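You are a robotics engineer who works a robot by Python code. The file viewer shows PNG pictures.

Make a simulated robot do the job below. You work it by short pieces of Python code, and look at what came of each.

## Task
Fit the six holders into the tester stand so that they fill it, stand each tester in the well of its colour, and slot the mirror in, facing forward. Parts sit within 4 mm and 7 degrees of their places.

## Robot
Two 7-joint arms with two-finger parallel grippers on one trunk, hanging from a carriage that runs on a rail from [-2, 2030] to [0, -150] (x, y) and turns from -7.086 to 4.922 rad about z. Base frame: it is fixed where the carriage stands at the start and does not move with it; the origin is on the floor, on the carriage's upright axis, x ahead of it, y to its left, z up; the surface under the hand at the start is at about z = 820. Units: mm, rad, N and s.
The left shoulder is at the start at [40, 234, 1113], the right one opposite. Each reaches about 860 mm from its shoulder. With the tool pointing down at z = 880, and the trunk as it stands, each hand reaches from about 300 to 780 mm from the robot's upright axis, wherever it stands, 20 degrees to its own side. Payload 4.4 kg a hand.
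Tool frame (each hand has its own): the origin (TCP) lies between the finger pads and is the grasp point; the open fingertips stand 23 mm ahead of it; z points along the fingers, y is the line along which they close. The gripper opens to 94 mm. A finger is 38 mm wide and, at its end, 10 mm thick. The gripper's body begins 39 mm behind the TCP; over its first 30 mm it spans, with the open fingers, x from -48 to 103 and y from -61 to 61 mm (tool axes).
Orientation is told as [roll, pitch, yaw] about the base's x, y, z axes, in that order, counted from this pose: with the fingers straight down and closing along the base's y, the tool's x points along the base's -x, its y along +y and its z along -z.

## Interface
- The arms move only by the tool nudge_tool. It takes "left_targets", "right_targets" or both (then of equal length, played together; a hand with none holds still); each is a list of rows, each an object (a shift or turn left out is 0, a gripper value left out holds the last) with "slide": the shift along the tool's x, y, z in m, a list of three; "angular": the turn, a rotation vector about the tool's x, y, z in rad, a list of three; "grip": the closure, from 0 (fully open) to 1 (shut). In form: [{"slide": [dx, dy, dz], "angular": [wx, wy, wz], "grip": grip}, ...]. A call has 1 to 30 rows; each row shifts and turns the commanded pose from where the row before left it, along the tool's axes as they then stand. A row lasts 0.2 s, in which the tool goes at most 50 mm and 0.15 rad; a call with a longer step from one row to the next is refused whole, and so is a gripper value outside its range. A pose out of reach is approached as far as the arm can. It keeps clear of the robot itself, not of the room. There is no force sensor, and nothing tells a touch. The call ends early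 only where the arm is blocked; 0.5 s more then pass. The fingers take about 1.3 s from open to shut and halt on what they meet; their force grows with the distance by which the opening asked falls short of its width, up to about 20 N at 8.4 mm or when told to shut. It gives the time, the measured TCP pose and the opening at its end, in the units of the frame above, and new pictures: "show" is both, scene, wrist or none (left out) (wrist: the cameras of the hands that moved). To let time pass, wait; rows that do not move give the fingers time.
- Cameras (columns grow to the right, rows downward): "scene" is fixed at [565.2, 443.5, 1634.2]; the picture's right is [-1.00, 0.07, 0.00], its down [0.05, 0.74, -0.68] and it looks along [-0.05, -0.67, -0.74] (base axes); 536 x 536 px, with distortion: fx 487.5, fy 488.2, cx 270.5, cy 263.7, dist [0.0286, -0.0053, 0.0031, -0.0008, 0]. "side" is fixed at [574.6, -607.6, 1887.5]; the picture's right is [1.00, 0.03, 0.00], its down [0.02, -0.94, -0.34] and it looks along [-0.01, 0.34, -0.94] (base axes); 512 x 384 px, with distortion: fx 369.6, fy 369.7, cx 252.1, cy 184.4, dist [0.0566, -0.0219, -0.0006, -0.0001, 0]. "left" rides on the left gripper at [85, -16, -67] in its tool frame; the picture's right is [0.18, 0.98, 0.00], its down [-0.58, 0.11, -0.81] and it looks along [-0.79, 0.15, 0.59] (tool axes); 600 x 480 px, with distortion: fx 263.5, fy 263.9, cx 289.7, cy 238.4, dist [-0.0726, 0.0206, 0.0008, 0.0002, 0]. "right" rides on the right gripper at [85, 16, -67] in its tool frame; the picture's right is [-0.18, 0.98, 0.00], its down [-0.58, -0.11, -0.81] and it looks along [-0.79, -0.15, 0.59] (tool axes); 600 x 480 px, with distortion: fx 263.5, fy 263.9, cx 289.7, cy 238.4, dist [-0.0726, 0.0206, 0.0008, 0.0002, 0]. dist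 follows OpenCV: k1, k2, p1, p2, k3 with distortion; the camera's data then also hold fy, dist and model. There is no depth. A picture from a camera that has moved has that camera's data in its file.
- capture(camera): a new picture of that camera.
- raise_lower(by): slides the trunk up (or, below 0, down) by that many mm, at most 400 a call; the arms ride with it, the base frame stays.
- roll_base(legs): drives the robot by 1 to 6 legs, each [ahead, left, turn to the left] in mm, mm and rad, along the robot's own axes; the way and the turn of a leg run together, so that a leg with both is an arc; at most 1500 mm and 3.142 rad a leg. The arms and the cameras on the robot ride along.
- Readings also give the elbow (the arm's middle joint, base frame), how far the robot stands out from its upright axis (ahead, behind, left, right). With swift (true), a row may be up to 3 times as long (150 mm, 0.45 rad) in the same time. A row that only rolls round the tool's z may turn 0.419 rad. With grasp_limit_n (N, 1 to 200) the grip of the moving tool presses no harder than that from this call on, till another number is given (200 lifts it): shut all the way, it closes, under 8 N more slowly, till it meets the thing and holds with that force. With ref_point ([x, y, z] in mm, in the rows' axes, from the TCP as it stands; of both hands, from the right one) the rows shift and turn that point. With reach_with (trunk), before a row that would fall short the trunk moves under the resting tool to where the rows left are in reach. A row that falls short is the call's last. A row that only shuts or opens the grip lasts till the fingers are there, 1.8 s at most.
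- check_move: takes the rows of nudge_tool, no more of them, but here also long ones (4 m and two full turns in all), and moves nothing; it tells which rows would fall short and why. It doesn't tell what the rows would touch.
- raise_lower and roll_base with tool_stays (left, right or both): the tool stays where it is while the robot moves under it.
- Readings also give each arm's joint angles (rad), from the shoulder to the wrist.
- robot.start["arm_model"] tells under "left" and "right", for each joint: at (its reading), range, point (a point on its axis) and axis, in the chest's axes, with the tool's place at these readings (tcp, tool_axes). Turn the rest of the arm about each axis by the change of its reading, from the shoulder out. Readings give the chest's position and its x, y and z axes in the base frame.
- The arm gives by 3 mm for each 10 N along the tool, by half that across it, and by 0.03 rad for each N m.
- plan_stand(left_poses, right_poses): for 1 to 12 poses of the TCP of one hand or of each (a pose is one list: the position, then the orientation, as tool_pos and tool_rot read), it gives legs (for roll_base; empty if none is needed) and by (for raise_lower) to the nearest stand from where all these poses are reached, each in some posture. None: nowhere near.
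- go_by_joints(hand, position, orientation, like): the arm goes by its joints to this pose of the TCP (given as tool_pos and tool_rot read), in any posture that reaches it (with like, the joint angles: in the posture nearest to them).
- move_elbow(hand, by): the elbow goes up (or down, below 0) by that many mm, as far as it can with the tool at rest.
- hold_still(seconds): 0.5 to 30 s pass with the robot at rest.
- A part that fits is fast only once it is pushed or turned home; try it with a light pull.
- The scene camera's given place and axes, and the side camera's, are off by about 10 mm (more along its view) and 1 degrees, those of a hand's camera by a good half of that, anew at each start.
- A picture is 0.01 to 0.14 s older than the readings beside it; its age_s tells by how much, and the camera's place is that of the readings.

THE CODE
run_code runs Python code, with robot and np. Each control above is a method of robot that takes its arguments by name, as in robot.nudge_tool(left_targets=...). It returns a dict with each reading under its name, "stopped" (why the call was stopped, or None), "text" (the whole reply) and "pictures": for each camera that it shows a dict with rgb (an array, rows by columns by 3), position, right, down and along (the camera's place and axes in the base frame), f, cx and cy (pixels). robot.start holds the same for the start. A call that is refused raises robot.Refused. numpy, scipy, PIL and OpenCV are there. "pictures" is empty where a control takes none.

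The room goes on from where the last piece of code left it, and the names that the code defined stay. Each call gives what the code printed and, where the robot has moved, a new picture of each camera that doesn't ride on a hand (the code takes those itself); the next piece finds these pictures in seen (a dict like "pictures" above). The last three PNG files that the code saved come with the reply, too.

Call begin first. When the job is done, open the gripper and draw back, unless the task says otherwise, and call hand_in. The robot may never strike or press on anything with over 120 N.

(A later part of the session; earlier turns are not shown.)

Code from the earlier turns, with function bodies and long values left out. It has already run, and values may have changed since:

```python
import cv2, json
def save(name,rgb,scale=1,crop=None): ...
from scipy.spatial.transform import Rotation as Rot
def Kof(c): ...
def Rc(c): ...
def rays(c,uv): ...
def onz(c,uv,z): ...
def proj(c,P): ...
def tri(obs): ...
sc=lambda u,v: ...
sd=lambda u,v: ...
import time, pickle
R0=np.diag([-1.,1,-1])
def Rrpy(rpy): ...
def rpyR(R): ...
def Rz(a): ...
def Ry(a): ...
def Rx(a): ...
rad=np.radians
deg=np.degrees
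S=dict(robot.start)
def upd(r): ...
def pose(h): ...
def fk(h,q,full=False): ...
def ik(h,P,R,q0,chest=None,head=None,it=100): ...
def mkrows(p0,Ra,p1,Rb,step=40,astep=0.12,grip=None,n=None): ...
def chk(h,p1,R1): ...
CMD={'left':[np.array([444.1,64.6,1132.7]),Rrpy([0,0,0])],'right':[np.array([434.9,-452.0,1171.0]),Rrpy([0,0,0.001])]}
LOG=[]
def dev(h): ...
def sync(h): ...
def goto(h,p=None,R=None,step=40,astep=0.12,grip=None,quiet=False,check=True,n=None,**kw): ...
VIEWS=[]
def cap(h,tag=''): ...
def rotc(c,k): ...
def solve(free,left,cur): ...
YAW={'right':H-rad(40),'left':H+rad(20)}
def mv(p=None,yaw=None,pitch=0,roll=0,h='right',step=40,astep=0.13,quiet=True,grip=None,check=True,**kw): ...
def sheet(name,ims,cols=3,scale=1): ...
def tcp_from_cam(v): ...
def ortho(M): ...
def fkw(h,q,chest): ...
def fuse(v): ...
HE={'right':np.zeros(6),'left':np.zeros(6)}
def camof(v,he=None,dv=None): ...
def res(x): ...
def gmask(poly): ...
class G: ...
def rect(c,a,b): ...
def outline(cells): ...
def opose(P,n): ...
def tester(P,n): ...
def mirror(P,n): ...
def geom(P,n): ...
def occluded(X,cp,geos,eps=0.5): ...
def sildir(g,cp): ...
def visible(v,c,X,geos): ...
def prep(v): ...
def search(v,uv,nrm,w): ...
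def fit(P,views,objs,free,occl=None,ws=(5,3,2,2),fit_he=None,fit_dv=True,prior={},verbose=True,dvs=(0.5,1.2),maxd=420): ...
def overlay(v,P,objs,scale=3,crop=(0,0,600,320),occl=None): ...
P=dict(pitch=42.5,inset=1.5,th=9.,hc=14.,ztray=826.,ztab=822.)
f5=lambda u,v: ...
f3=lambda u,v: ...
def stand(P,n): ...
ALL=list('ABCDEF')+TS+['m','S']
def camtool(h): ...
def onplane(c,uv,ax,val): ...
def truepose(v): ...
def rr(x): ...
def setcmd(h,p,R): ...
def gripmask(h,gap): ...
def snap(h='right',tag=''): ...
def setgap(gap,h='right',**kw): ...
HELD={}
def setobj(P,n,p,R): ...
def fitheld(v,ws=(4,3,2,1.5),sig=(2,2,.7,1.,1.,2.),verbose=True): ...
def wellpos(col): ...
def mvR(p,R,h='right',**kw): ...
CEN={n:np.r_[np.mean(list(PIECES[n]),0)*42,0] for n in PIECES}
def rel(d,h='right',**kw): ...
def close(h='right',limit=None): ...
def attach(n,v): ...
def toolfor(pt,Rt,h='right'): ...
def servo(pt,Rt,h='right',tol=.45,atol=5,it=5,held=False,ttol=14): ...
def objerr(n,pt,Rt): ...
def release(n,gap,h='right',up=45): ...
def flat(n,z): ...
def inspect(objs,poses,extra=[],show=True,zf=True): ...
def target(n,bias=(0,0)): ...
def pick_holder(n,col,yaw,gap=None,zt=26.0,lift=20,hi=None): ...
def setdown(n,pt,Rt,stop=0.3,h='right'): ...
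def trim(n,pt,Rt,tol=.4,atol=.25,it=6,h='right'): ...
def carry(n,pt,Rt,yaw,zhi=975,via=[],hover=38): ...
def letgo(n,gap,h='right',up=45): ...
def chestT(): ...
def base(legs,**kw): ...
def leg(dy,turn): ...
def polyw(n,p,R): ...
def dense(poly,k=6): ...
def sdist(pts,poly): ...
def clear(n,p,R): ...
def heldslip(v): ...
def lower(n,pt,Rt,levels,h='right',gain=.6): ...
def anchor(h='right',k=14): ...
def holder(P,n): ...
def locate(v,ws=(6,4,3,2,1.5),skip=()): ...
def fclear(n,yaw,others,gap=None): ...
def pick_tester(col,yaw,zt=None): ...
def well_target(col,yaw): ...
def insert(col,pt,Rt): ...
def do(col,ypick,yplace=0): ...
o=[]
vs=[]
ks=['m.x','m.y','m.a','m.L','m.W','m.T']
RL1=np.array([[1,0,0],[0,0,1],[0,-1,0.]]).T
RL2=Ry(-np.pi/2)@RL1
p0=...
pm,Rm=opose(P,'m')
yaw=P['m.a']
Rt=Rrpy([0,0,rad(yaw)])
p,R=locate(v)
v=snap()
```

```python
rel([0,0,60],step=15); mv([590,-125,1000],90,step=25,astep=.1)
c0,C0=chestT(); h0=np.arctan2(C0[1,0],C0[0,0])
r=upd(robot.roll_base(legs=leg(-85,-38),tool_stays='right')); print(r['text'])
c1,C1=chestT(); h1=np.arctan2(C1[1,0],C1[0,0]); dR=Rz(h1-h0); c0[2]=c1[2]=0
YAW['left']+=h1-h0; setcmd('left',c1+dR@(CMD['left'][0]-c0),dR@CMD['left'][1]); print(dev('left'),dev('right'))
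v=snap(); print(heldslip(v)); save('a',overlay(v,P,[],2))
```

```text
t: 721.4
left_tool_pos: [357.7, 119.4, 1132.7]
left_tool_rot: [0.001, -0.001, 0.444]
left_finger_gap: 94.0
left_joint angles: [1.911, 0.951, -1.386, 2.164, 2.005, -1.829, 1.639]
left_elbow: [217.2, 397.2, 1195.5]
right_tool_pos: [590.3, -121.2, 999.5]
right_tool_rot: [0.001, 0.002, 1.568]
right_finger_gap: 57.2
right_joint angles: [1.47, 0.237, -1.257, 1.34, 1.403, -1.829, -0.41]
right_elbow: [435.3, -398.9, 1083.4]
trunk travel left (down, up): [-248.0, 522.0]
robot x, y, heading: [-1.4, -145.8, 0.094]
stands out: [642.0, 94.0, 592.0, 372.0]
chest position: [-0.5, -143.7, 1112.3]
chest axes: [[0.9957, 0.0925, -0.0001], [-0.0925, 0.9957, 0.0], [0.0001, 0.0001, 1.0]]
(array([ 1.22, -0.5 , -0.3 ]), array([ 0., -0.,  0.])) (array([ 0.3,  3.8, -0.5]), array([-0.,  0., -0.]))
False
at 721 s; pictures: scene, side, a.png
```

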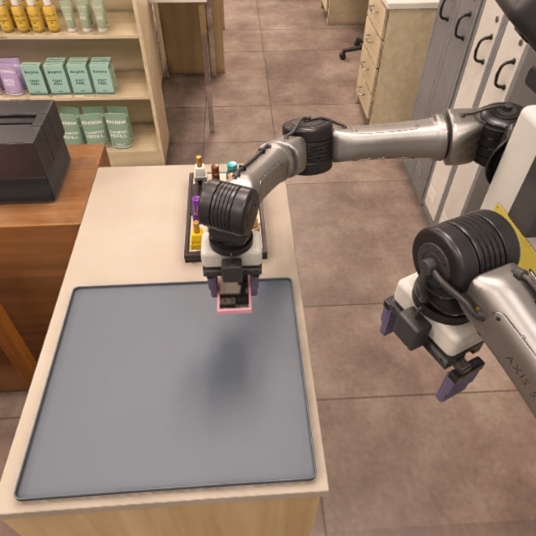

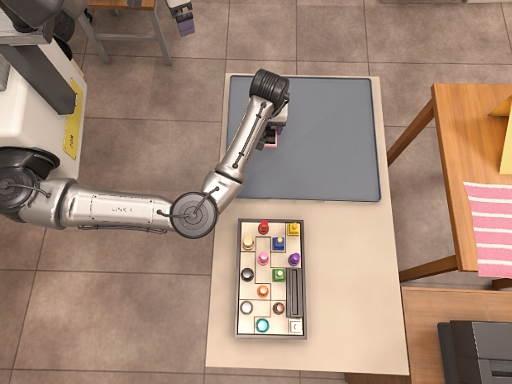

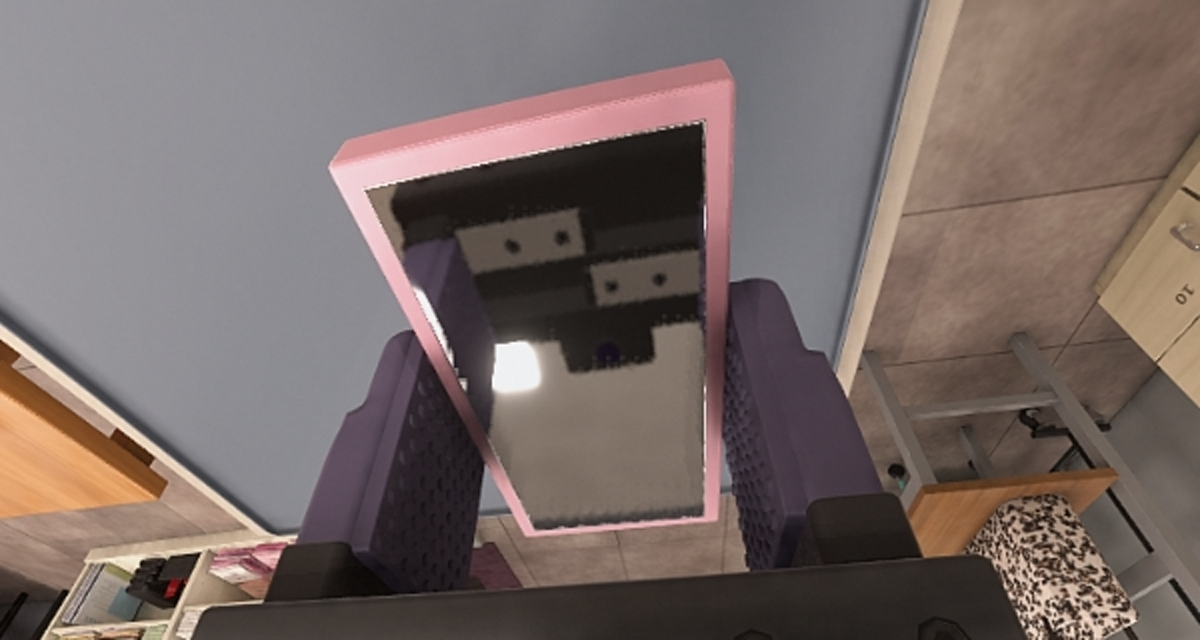

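```python
LOG.clear()
p,R=v['T']; setcmd('right',p,R)
n,pi,Ri=HELD['right']; pmw,Rmw=p+R@pi,R@Ri; setobj(P,'m',pmw,Rmw)
mid=pmw+Rmw@[0,0,P['m.T']/2]; print(mid,Rmw)
RL=np.array([Rmw[:,1],-Rmw[:,2],-Rmw[:,0]]).T   # tool x toward the robot, y down, z toward -y
print(RL,np.linalg.det(RL))
goto('left',[480,110,1040],Ry(np.pi)@RL1,step=30,astep=.12)
pre=mid+Rmw[:,0]*(P['m.L']/2+70)
goto('left',pre,RL,step=25)
print(setgap(36,'left'))
vl=snap('left'); vr=snap('right')
save('a',overlay(vl,P,['m'],2.5)); save('b',overlay(vr,P,[],2.5))
print(S['text'])
```

```text
[ 590.39 -122.12  981.08] [[ 0. -1. -0.]
 [ 1.  0.  0.]
 [-0. -0.  1.]]
[[-1.  0. -0.]
 [ 0. -0. -1.]
 [-0. -1.  0.]] 1.0000000000000033
left at [ 478.7  110.8 1037.9] dev [-1.3  0.8 -2.1] rot dev(mrad) [ 1. -7.  0.] gap 94.0 q [ 0.93  0.98 -0.88  1.74  2.71 -1.06  0.21]
left at [591.    1.5 980.5] dev [ 0.17 -1.14 -0.32] rot dev(mrad) [-2.  1. -0.] gap 94.0 q [ 0.97  0.52 -0.87  1.31  2.46 -1.12  0.2 ]
36.2
t: 728.1
left_tool_pos: [590.9, 2.0, 979.2]
left_tool_rot: [-1.572, -0.002, -0.001]
left_finger_gap: 36.2
left_joint angles: [0.974, 0.524, -0.874, 1.314, 2.461, -1.121, 0.197]
left_elbow: [289.3, 286.4, 938.7]
right_tool_pos: [590.4, -121.2, 999.5]
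right_tool_rot: [0.001, 0.002, 1.568]
right_finger_gap: 57.2
right_joint angles: [1.471, 0.237, -1.257, 1.34, 1.403, -1.831, -0.41]
right_elbow: [435.9, -401.8, 1082.6]
left joints allow a turn about the tool's z of: [3.491, -2.967]
trunk travel left (down, up): [-248.0, 522.0]
robot x, y, heading: [-1.4, -145.7, 0.094]
stands out: [668.0, 94.0, 485.0, 372.0]
chest position: [0.0, -144.4, 1110.9]
chest axes: [[0.9957, 0.0926, 0.0], [-0.0926, 0.9957, 0.0], [0.0, 0.0, 1.0]]
at 728 s; pictures: scene, side, a.png, b.png
```

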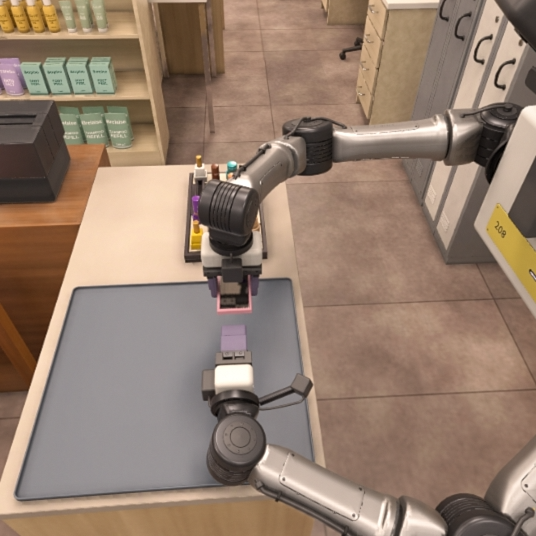

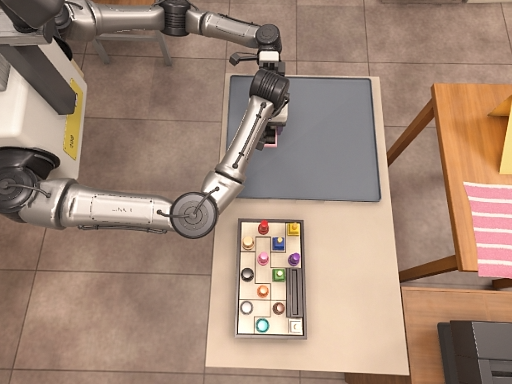

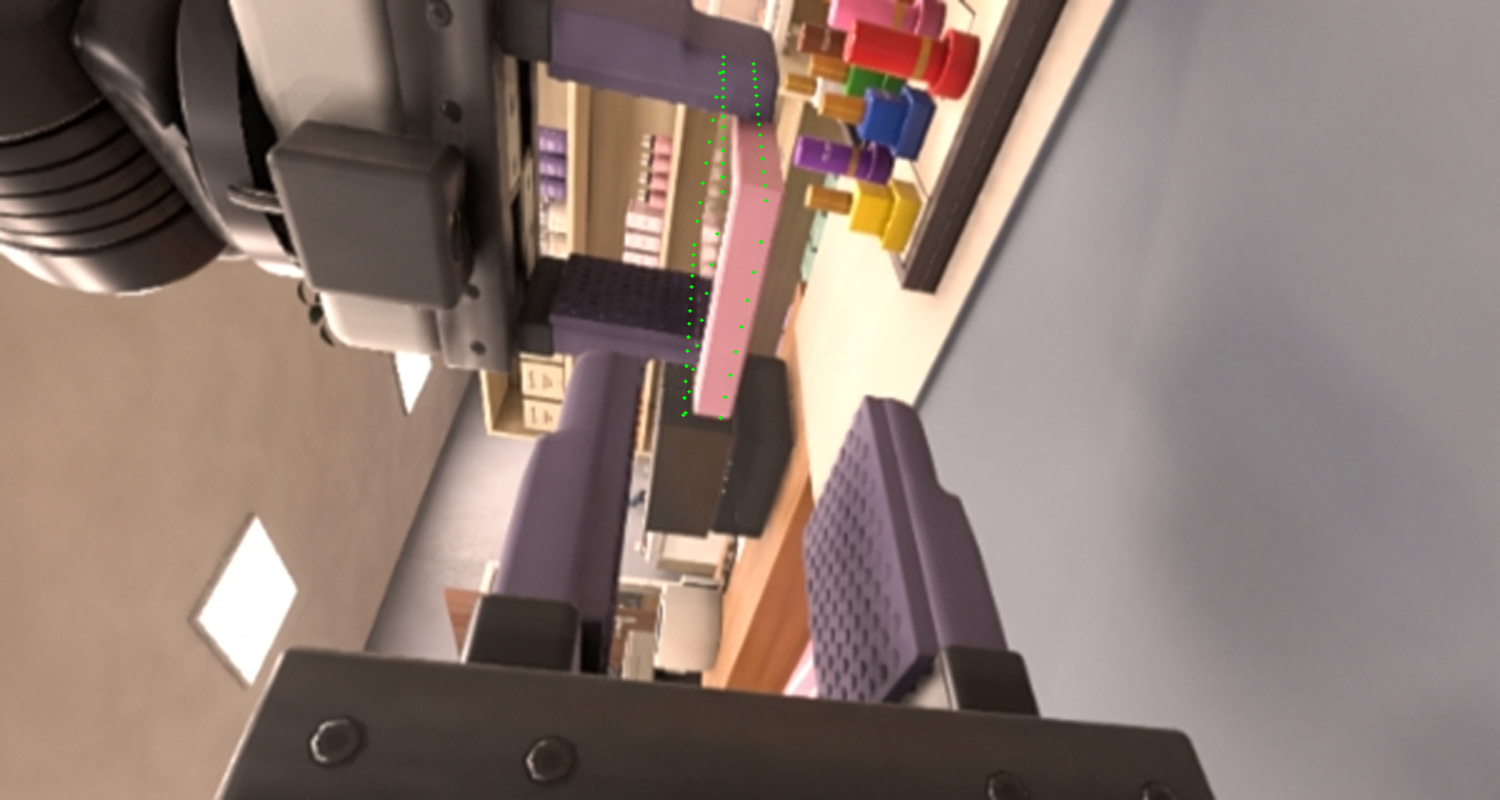

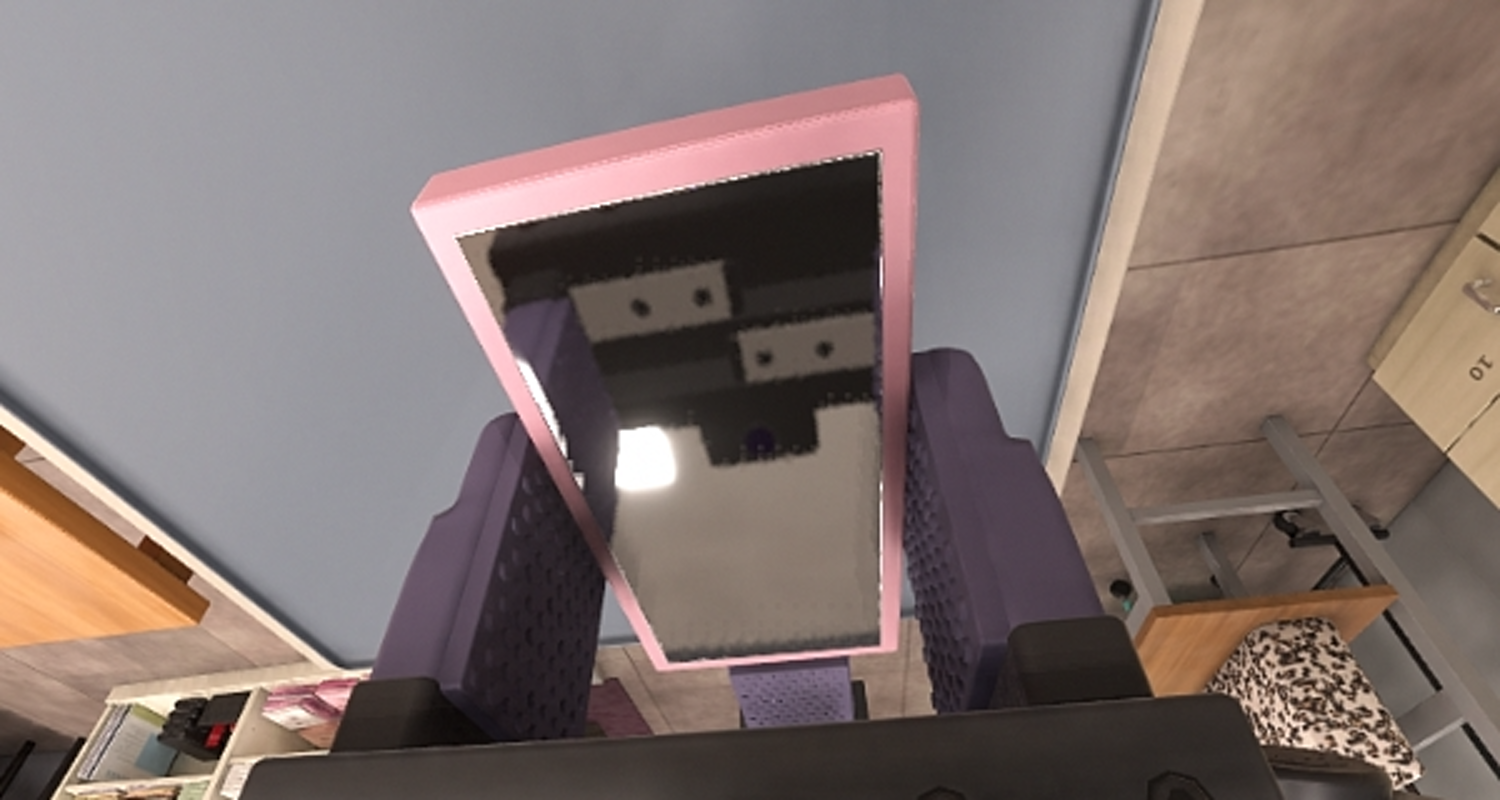

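```python
tgt=mid+Rmw[:,0]*(P['m.L']/2-2)
goto('left',tgt+[0,30,0.5],RL,step=15); goto('left',tgt+[0,0,0.5],RL,step=8)
vl=snap('left'); vr=snap('right'); print(heldslip(vr))
pl,Rl=vl['T']; pr,Rr=vr['T']; n,pi,Ri=HELD['right']; pmw,Rmw=pr+Rr@pi,Rr@Ri; setobj(P,'m',pmw,Rmw); mid=pmw+Rmw@[0,0,P['m.T']/2]
print('mirror end in left tool frame',Rl.T@(mid+Rmw[:,0]*P['m.L']/2-pl),deg(Rot.from_matrix(Rl.T@np.array([Rmw[:,1],-Rmw[:,2],-Rmw[:,0]]).T).as_rotvec()))
ct=camtool('left'); im=overlay(vl,P,['m'],4,(130,40,460,320))
for sg in(1,-1):
    for z in(22,10,0,-10,-25):
        u=proj(ct,[19,sg*(vl['gap']/2+1),z])[0]; cv2.circle(im,tuple(np.round((u-[130,40]+.5)*4-.5).astype(int)),4,(255,255,0),-1)
save('a',im); save('b',overlay(vr,P,[],2.5))
```

```text
left at [591.9 -39.3 982.6] dev [1.32 0.06 1.13] rot dev(mrad) [-2. -0. -1.] gap 36.2 q [ 0.98  0.47 -0.91  1.33  2.43 -1.04  0.22]
left at [590.7 -69.4 981.3] dev [ 0.12 -0.04 -0.17] rot dev(mrad) [-1.  2.  3.] gap 36.2 q [ 0.99  0.42 -0.93  1.34  2.4  -1.    0.23]
False
mirror end in left tool frame [-0.52 -0.77 -0.95] [0.02 0.13 0.05]
at 730 s; pictures: scene, side, a.png, b.png
```

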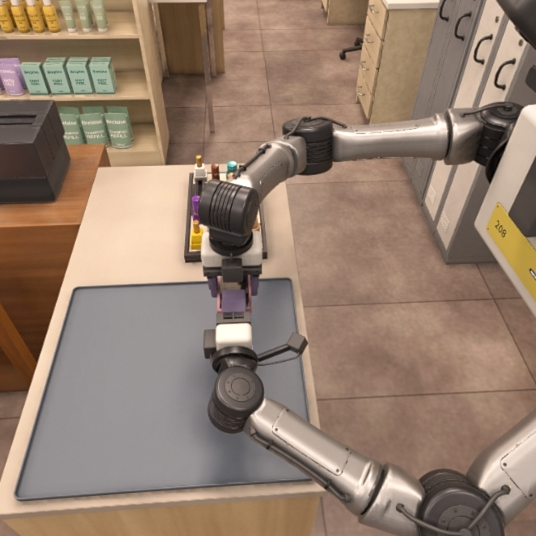

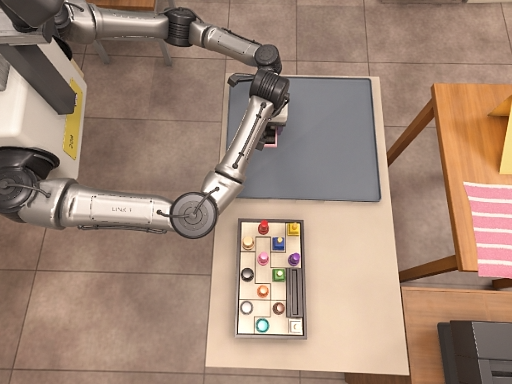

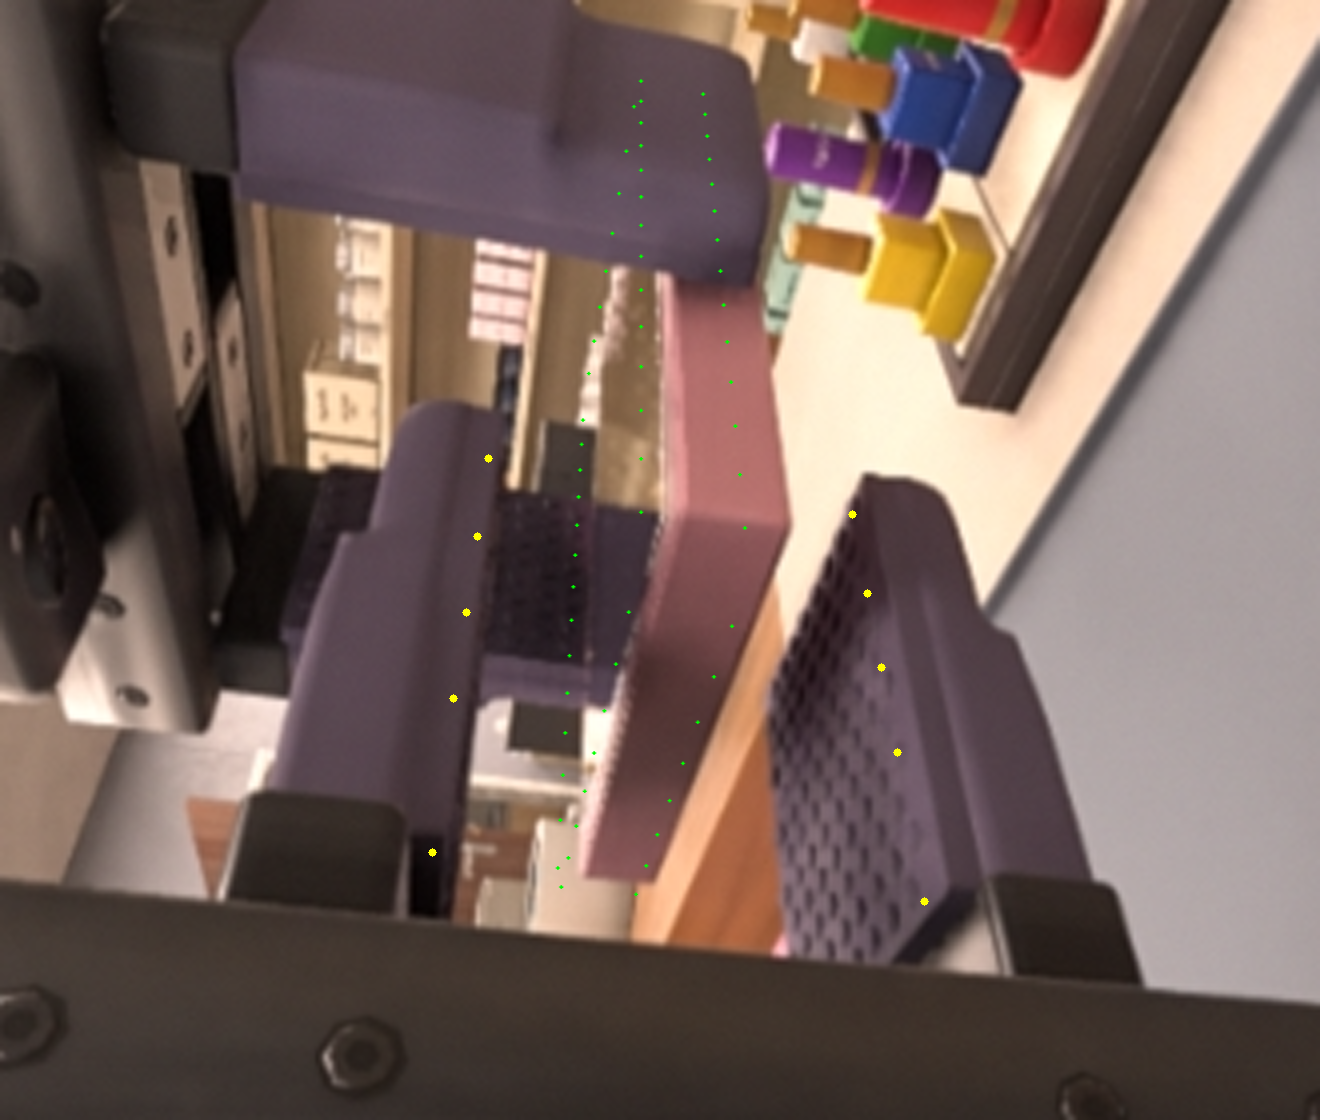

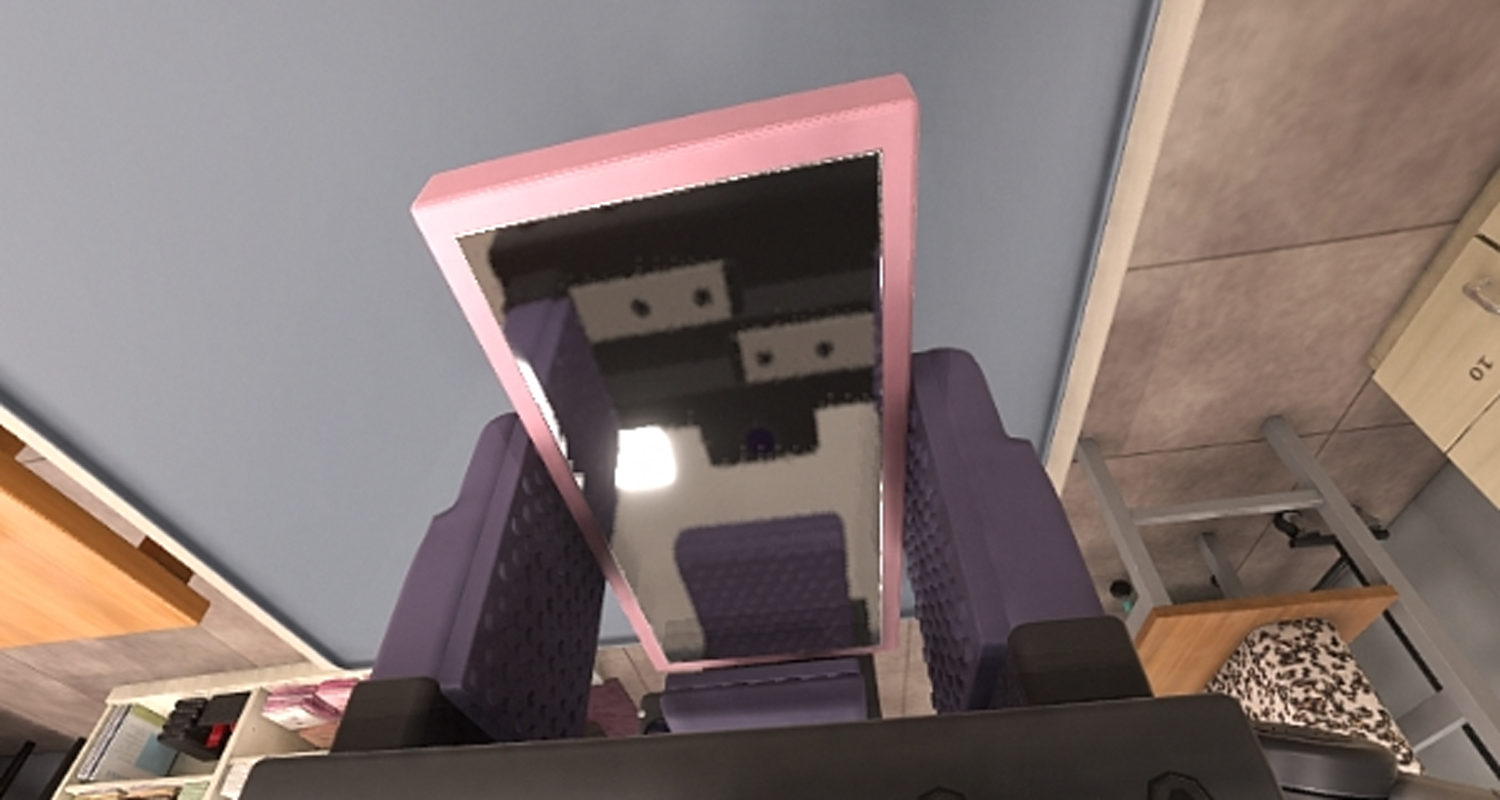

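```python
setgap(16,'left'); g=close('left'); print('left gap',g)
assert 6<g<11
vr=snap('right'); heldslip(vr); vl=snap('left')
pl,Rl=vl['T']; pr,Rr=vr['T']; n,pi,Ri=HELD['right']; pmw,Rmw=pr+Rr@pi,Rr@Ri
HL=(Rl.T@(pmw-pl),Rl.T@Rmw); print(HL)
setgap(78); HELD.pop('right')
rel([0,0,40],step=10); rel([0,0,50],step=20)
print(S['left_finger_gap'])
vl=snap('left'); vr=snap('right'); pl,Rl=vl['T']; setobj(P,'m',pl+Rl@HL[0],Rl@HL[1])
save('a',overlay(vr,P,['m'],2.5)); save('b',overlay(vl,P,[],2))
```

```text
left gap 9.6
(array([ 0.54,  3.11, 52.28]), array([[-0.,  1.,  0.],
       [-0.,  0., -1.],
       [-1., -0.,  0.]]))
9.6
at 737 s; pictures: scene, side, a.png, b.png
```

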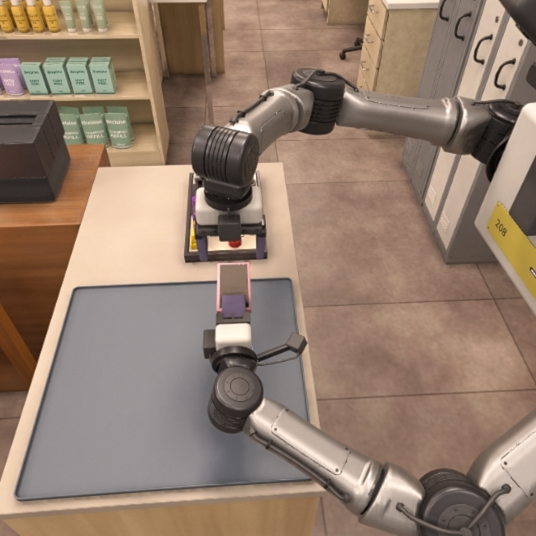

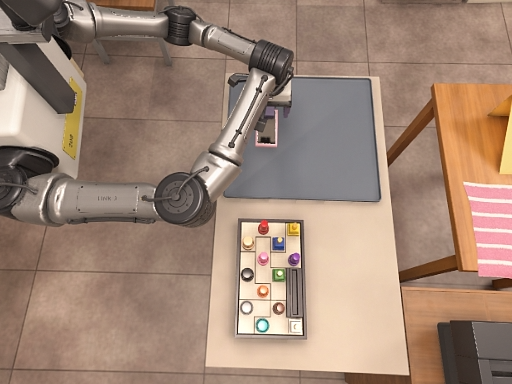

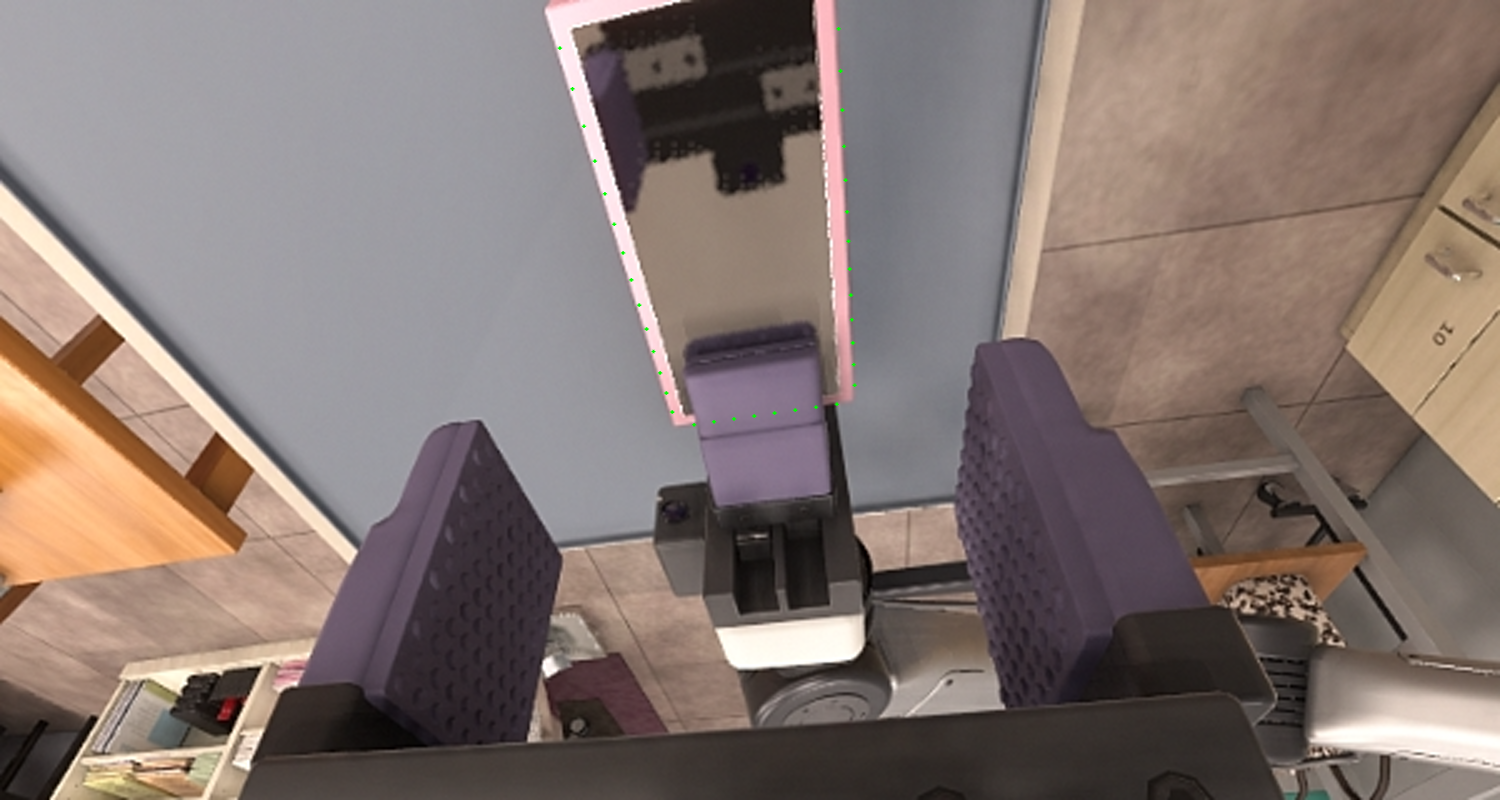

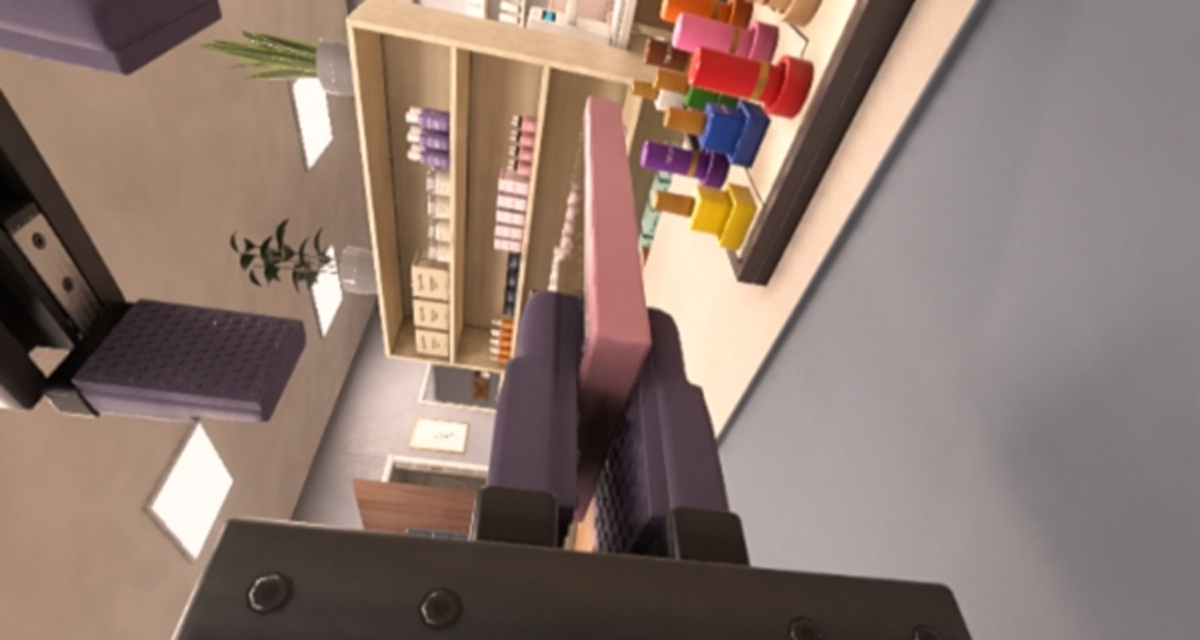

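```python
HL=(np.array([HL[0][0],P['m.T']/2,HL[0][2]]),HL[1])
goto('left',None,Ry(-np.pi/2)@CMD['left'][1],astep=.1)
print(S['left_finger_gap'],S['left_elbow'])
vl=snap('left'); pl,Rl=vl['T']; pmw,Rmw=pl+Rl@HL[0],Rl@HL[1]; print(pmw,Rmw)
# an upright model of the mirror: x along its length, y through it (glass at +y), z up, origin mid bottom edge
def mirror(P,n):
    g=G(); a,b,H=P['m.L']/2,P['m.T']/2,P['m.W']; ns=[14,3,14,3]
    g.poly(rect((0,0),a,b),H,ns); g.poly(rect((0,0),a,b),0,ns)
    for q in rect((0,0),a,b): g.seg([*q,0],[*q,H],9)
    g.sol.append(('b',np.zeros(2),(a,b),0,H,None))
    return g.done(*opose(P,n))
Ru=np.array([Rmw[:,0],Rmw[:,2],np.cross(Rmw[:,0],Rmw[:,2])]).T; pu=pmw+Rmw[:,2]*P['m.T']/2-Ru[:,2]*P['m.W']/2
print(pu,Ru); setobj(P,'m',pu,Ru)
setgap(40)
vs=[]
for d in([-25,0,95],[25,0,90],[0,5,62]):
    mv(pu+[0,0,P['m.W']]+d,90,step=20); vs.append(snap())
ks=['m'+k for k in('.x','.y','.z','.rx','.ry','.a')]
sheet('b',[overlay(v,P,['m'],2,(100,0,500,320)) for v in vs],3)
sg,_=fit(P,vs,['m'],ks,ws=(5,4,3,2),prior={k:(P[k],1.5) for k in ks}); print([round(float(P[k]),2) for k in ks],np.array(list(sg.values())))
sheet('a',[overlay(v,P,['m'],2,(100,0,500,320)) for v in vs],3)
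```

```text
left at [590.3 -69.4 980.4] dev [-0.28 -0.04 -1.07] rot dev(mrad) [-0. -1.  4.] gap 9.6 q [ 0.86  0.31 -0.66  1.34  2.13 -1.14 -1.22]
9.6 [301.0, 214.9, 898.8]
[ 594.98 -120.92  979.33] [[-0.    0.01 -1.  ]
 [ 1.    0.   -0.  ]
 [ 0.   -1.   -0.01]]
[ 590.66 -120.8   950.5 ] [[-0.   -1.   -0.01]
 [ 1.   -0.   -0.  ]
 [ 0.   -0.01  1.  ]]
n 138 median |r| 0.424 last step 0.1
[590.93, -121.29, 951.34, -0.06, -0.32, 89.9] [0.37 0.83 0.85 0.26 0.71 0.19]
at 745 s; pictures: scene, side
```

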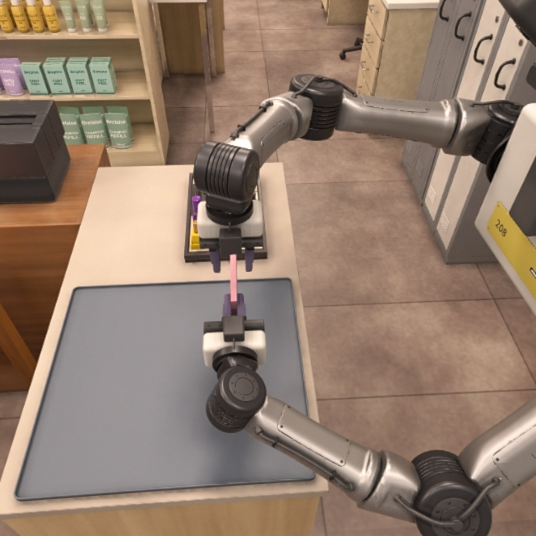

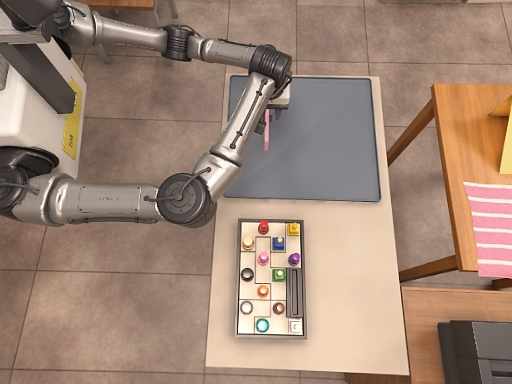

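View /workdir/runs/start0/a.png

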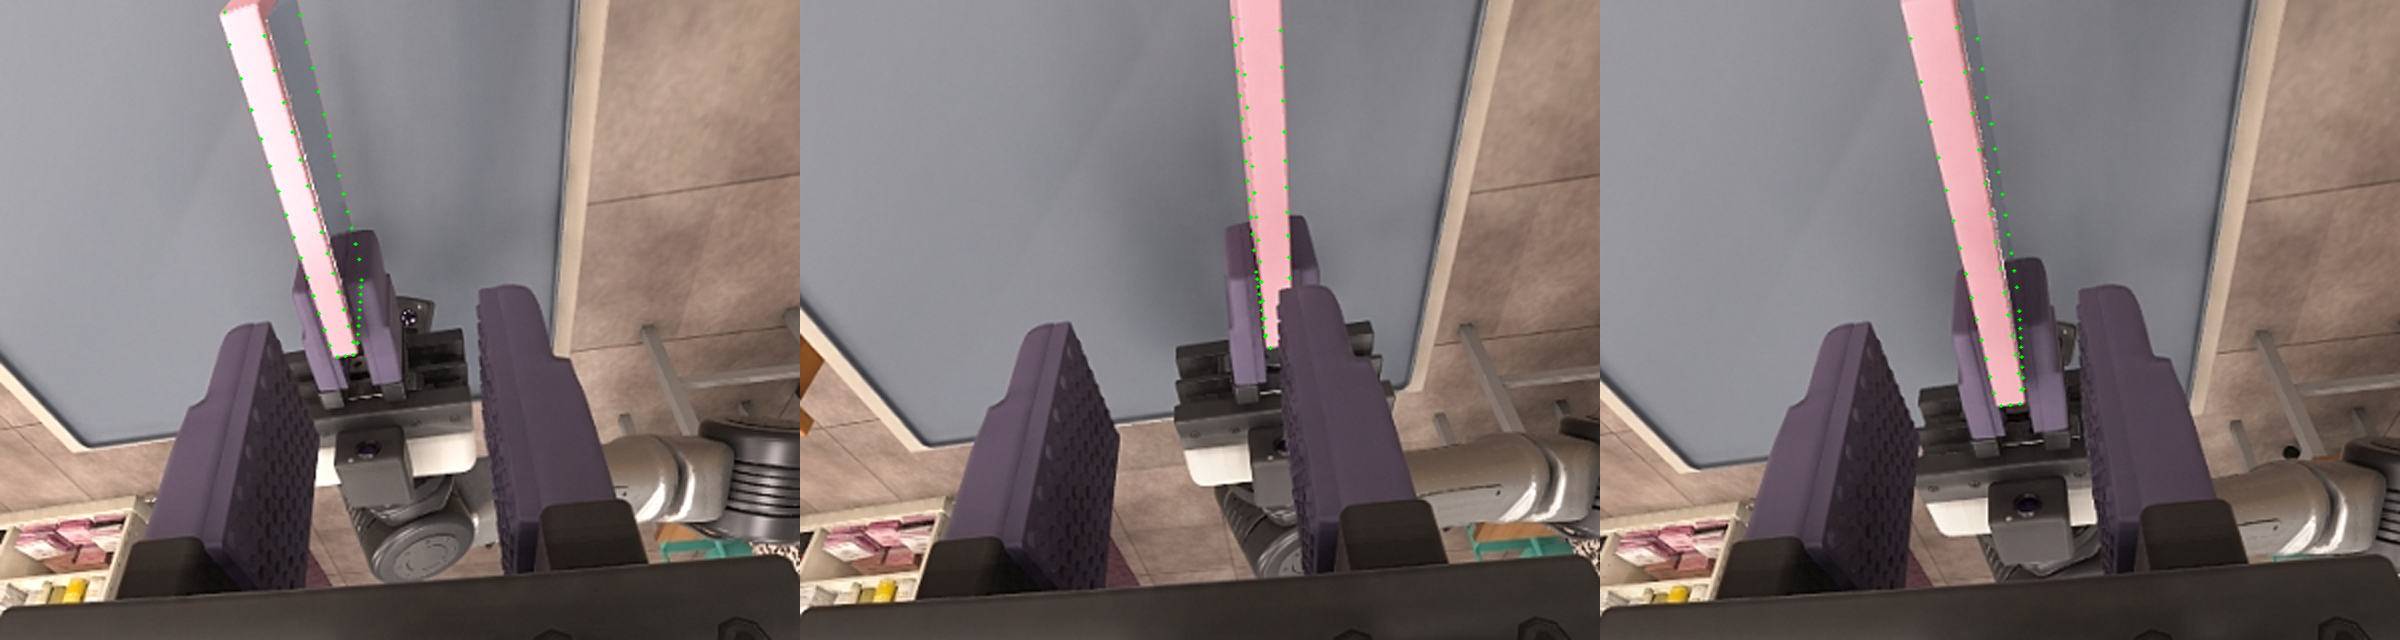

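```python
pu,Ru=opose(P,'m'); top=pu+Ru[:,2]*P['m.W']
Rt=np.array([-Ru[:,0],Ru[:,1],-Ru[:,2]]).T; print(deg(rpyR(Rt)))
setgap(30)
mvR(top+[0,0,32],Rt,step=15); v=snap(); p,R=locate(v)
def servo_m(zoff):
    for k in range(3):
        v=snap(); fit(P,[v],['m'],[],ws=(5,3,2),verbose=False,dvs=(.7,1.2)); p,R=truepose(v); e=top+[0,0,zoff]-p; print('  e',e,v['dv'][:3])
        if abs(e[0])<.5 and np.linalg.norm(e)<1.5: break
        rel(e*.8)
    return v
servo_m(30); rel([0,0,-31],step=8); v=servo_m(-1)
save('a',overlay(v,P,['m'],2.5))
setgap(16); g=close(); print('right gap',g); assert 6<g<11
v=snap(); fit(P,[v],['m'],[],ws=(5,3,2),verbose=False); attach('m',v); print(HELD['right'])
setgap(36,'left'); print(S['right_finger_gap'])
goto('left',CMD['left'][0]+[0,40,0],None,step=10); goto('left',CMD['left'][0]+[-30,70,20],None,step=25)
v=snap(); fitheld(v,ws=(6,4,3,2,1.5),sig=(1.5,.5,1.5,.5,1.5,.5)); print(HELD['right'],S['right_finger_gap']); locate(v)
save('b',overlay(v,P,['m'],2.5))
```

```text
[-0.06 -0.32 89.9 ]
  e [ 0.51 -0.47 -0.3 ] [ 0.32  0.39 -0.19]
  e [-0.67 -0.46 -0.98] [-0.4   0.37 -0.12]
  e [ 0.48  0.17 -0.1 ] [ 0.03  0.05 -0.28]
  e [ 0.83 -0.93 -1.34] [ 0.53  0.72 -0.26]
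  e [-0.14 -0.01 -0.48] [ 0.59 -0.09 -0.26]
right gap 9.5
('m', array([-0.3 ,  0.37, 57.  ]), array([[-1.,  0., -0.],
       [ 0.,  1., -0.],
       [ 0., -0., -1.]]))
9.5
left at [591.4 -29.  981.4] dev [ 0.82  0.36 -0.07] rot dev(mrad) [2. 1. 2.] gap 35.6 q [ 0.86  0.37 -0.63  1.33  2.17 -1.19 -1.23]
left at [ 561.5   38.2 1002. ] dev [ 0.92 -2.44  0.53] rot dev(mrad) [-0.  3.  6.] gap 35.6 q [ 0.81  0.52 -0.56  1.45  2.24 -1.24 -1.19]
 held m shift [-0.17  0.1   0.52] rot [ 0.04 -0.21 -0.04] sig [0.36 0.31 1.18 0.27 0.34 0.34] n 38
('m', array([-0.13,  0.47, 56.48]), array([[-1., -0.,  0.],
       [-0.,  1., -0.],
       [-0., -0., -1.]])) 9.5
at 756 s; pictures: scene, side, a.png, b.png
```

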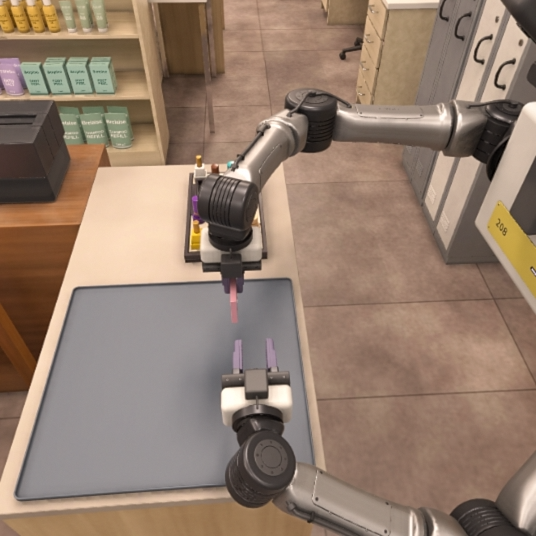

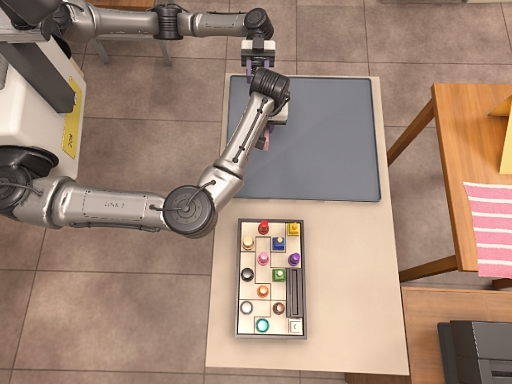

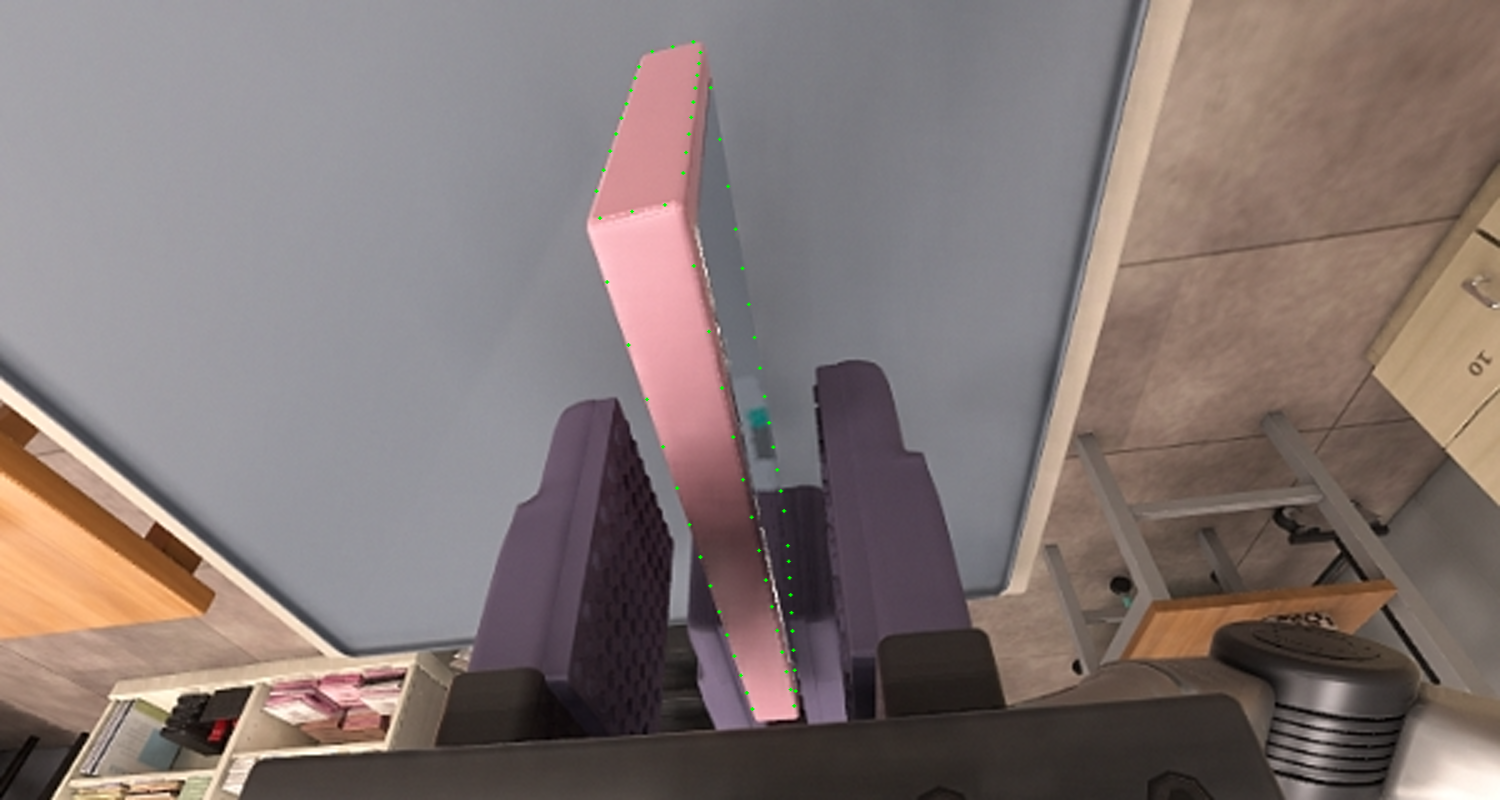

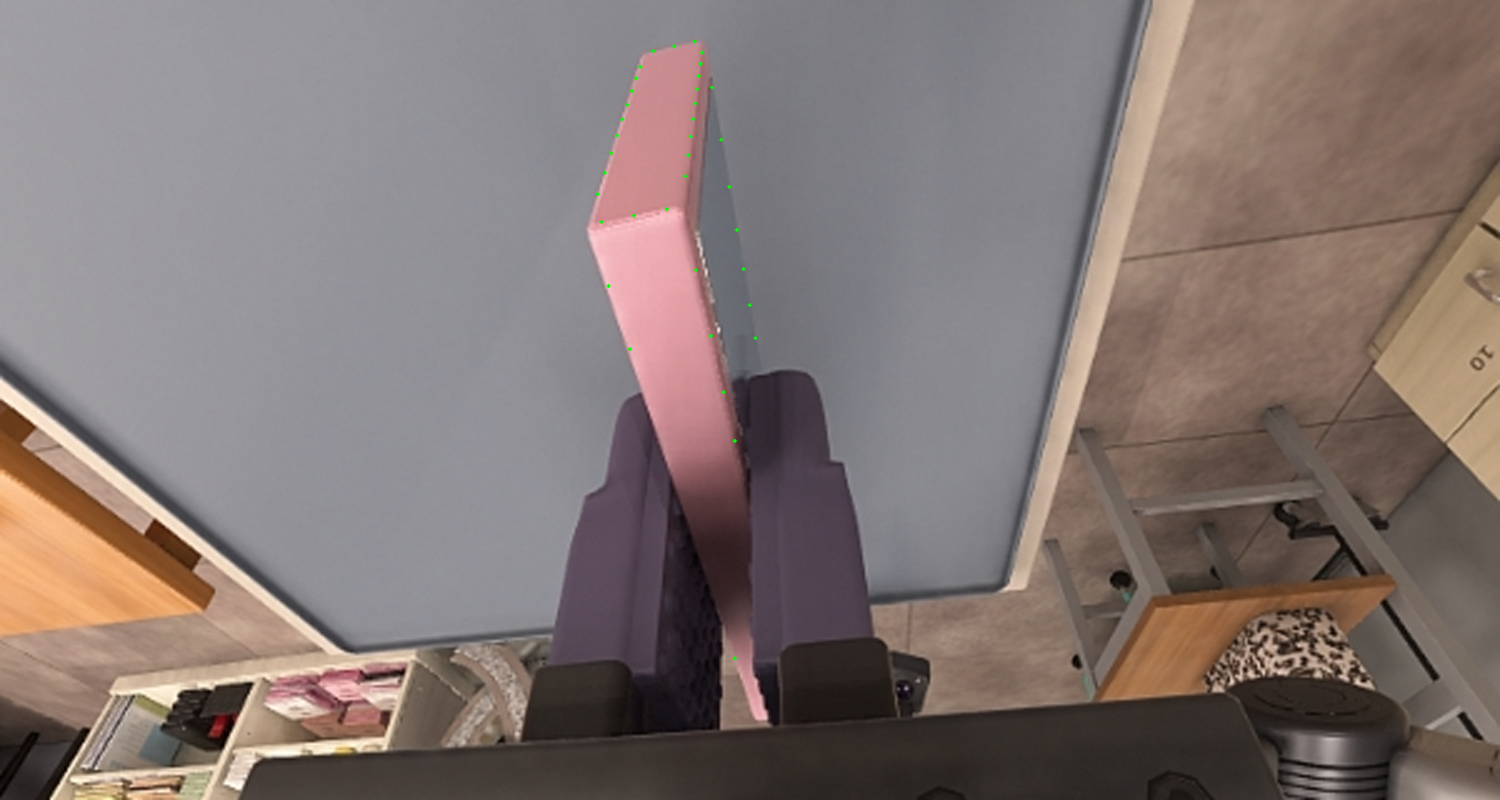

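```python
goto('left',[450,130,1060],Ry(np.pi)@RL1,step=30,astep=.14)
goto('left',[390,150,1133],Rrpy([0,0,rad(15)]),step=30,astep=.14); setgap(94,'left')
ps,Rs=opose(P,'S'); pt=ps+Rs@[P['M.cx'],P['M.cy'],P['M.fl']]; Rt=Rs@Rz(np.pi/2); print(pt)
p,R=toolfor(pt,Rt); print(p,deg(rpyR(R)))
mvR([p[0],-300,1010],R,step=30); mvR([p[0],p[1],1010],R,step=30)
v=servo(pt+[0,0,100],Rt,held=True,tol=1.5,it=1,atol=8)
rel([0,0,-70],step=12)
v=servo(pt+[0,0,24],Rt,held=True,tol=.8,it=3,atol=5,ttol=10)
save('a',overlay(v,P,ALL))
```

```text
left at [ 451.2  129.3 1059.9] dev [ 1.2 -0.7 -0.1] rot dev(mrad) [ 3. -1.  1.] gap 35.6 q [ 0.73  0.97 -0.57  1.82  2.59 -1.13  0.37]
left at [ 392.6  148.9 1133.2] dev [ 2.6 -1.1  0.2] rot dev(mrad) [ 1.  2. -5.] gap 35.6 q [ 1.68  0.95 -1.18  2.06  1.88 -1.97  1.36]
[ 678.11 -540.6   848.2 ]
[ 678.4  -540.66  904.68] [-0.18  0.07 90.69]
  err [ 0.02  0.65 -5.45] mrad [ 2.  2. -4.] dv [-0.71 -0.42  0.51] n 901
  err [-0.1  -1.09  0.12] mrad [ 5.  3. -2.] dv [-0.41  0.15  0.44] n 877
  err [-0.49 -1.   -7.14] mrad [ 4.  3. -3.] dv [-0.56 -0.38  0.36] n 725
  err [-0.87 -0.12 -0.04] mrad [-4.  3.  6.] dv [-0.32 -0.36  0.14] n 700
  err [ 0.26 -0.17  0.13] mrad [ 4.  2. -3.] dv [-0.03 -0.05 -0.02] n 712
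at 771 s; pictures: scene, side, a.png
```

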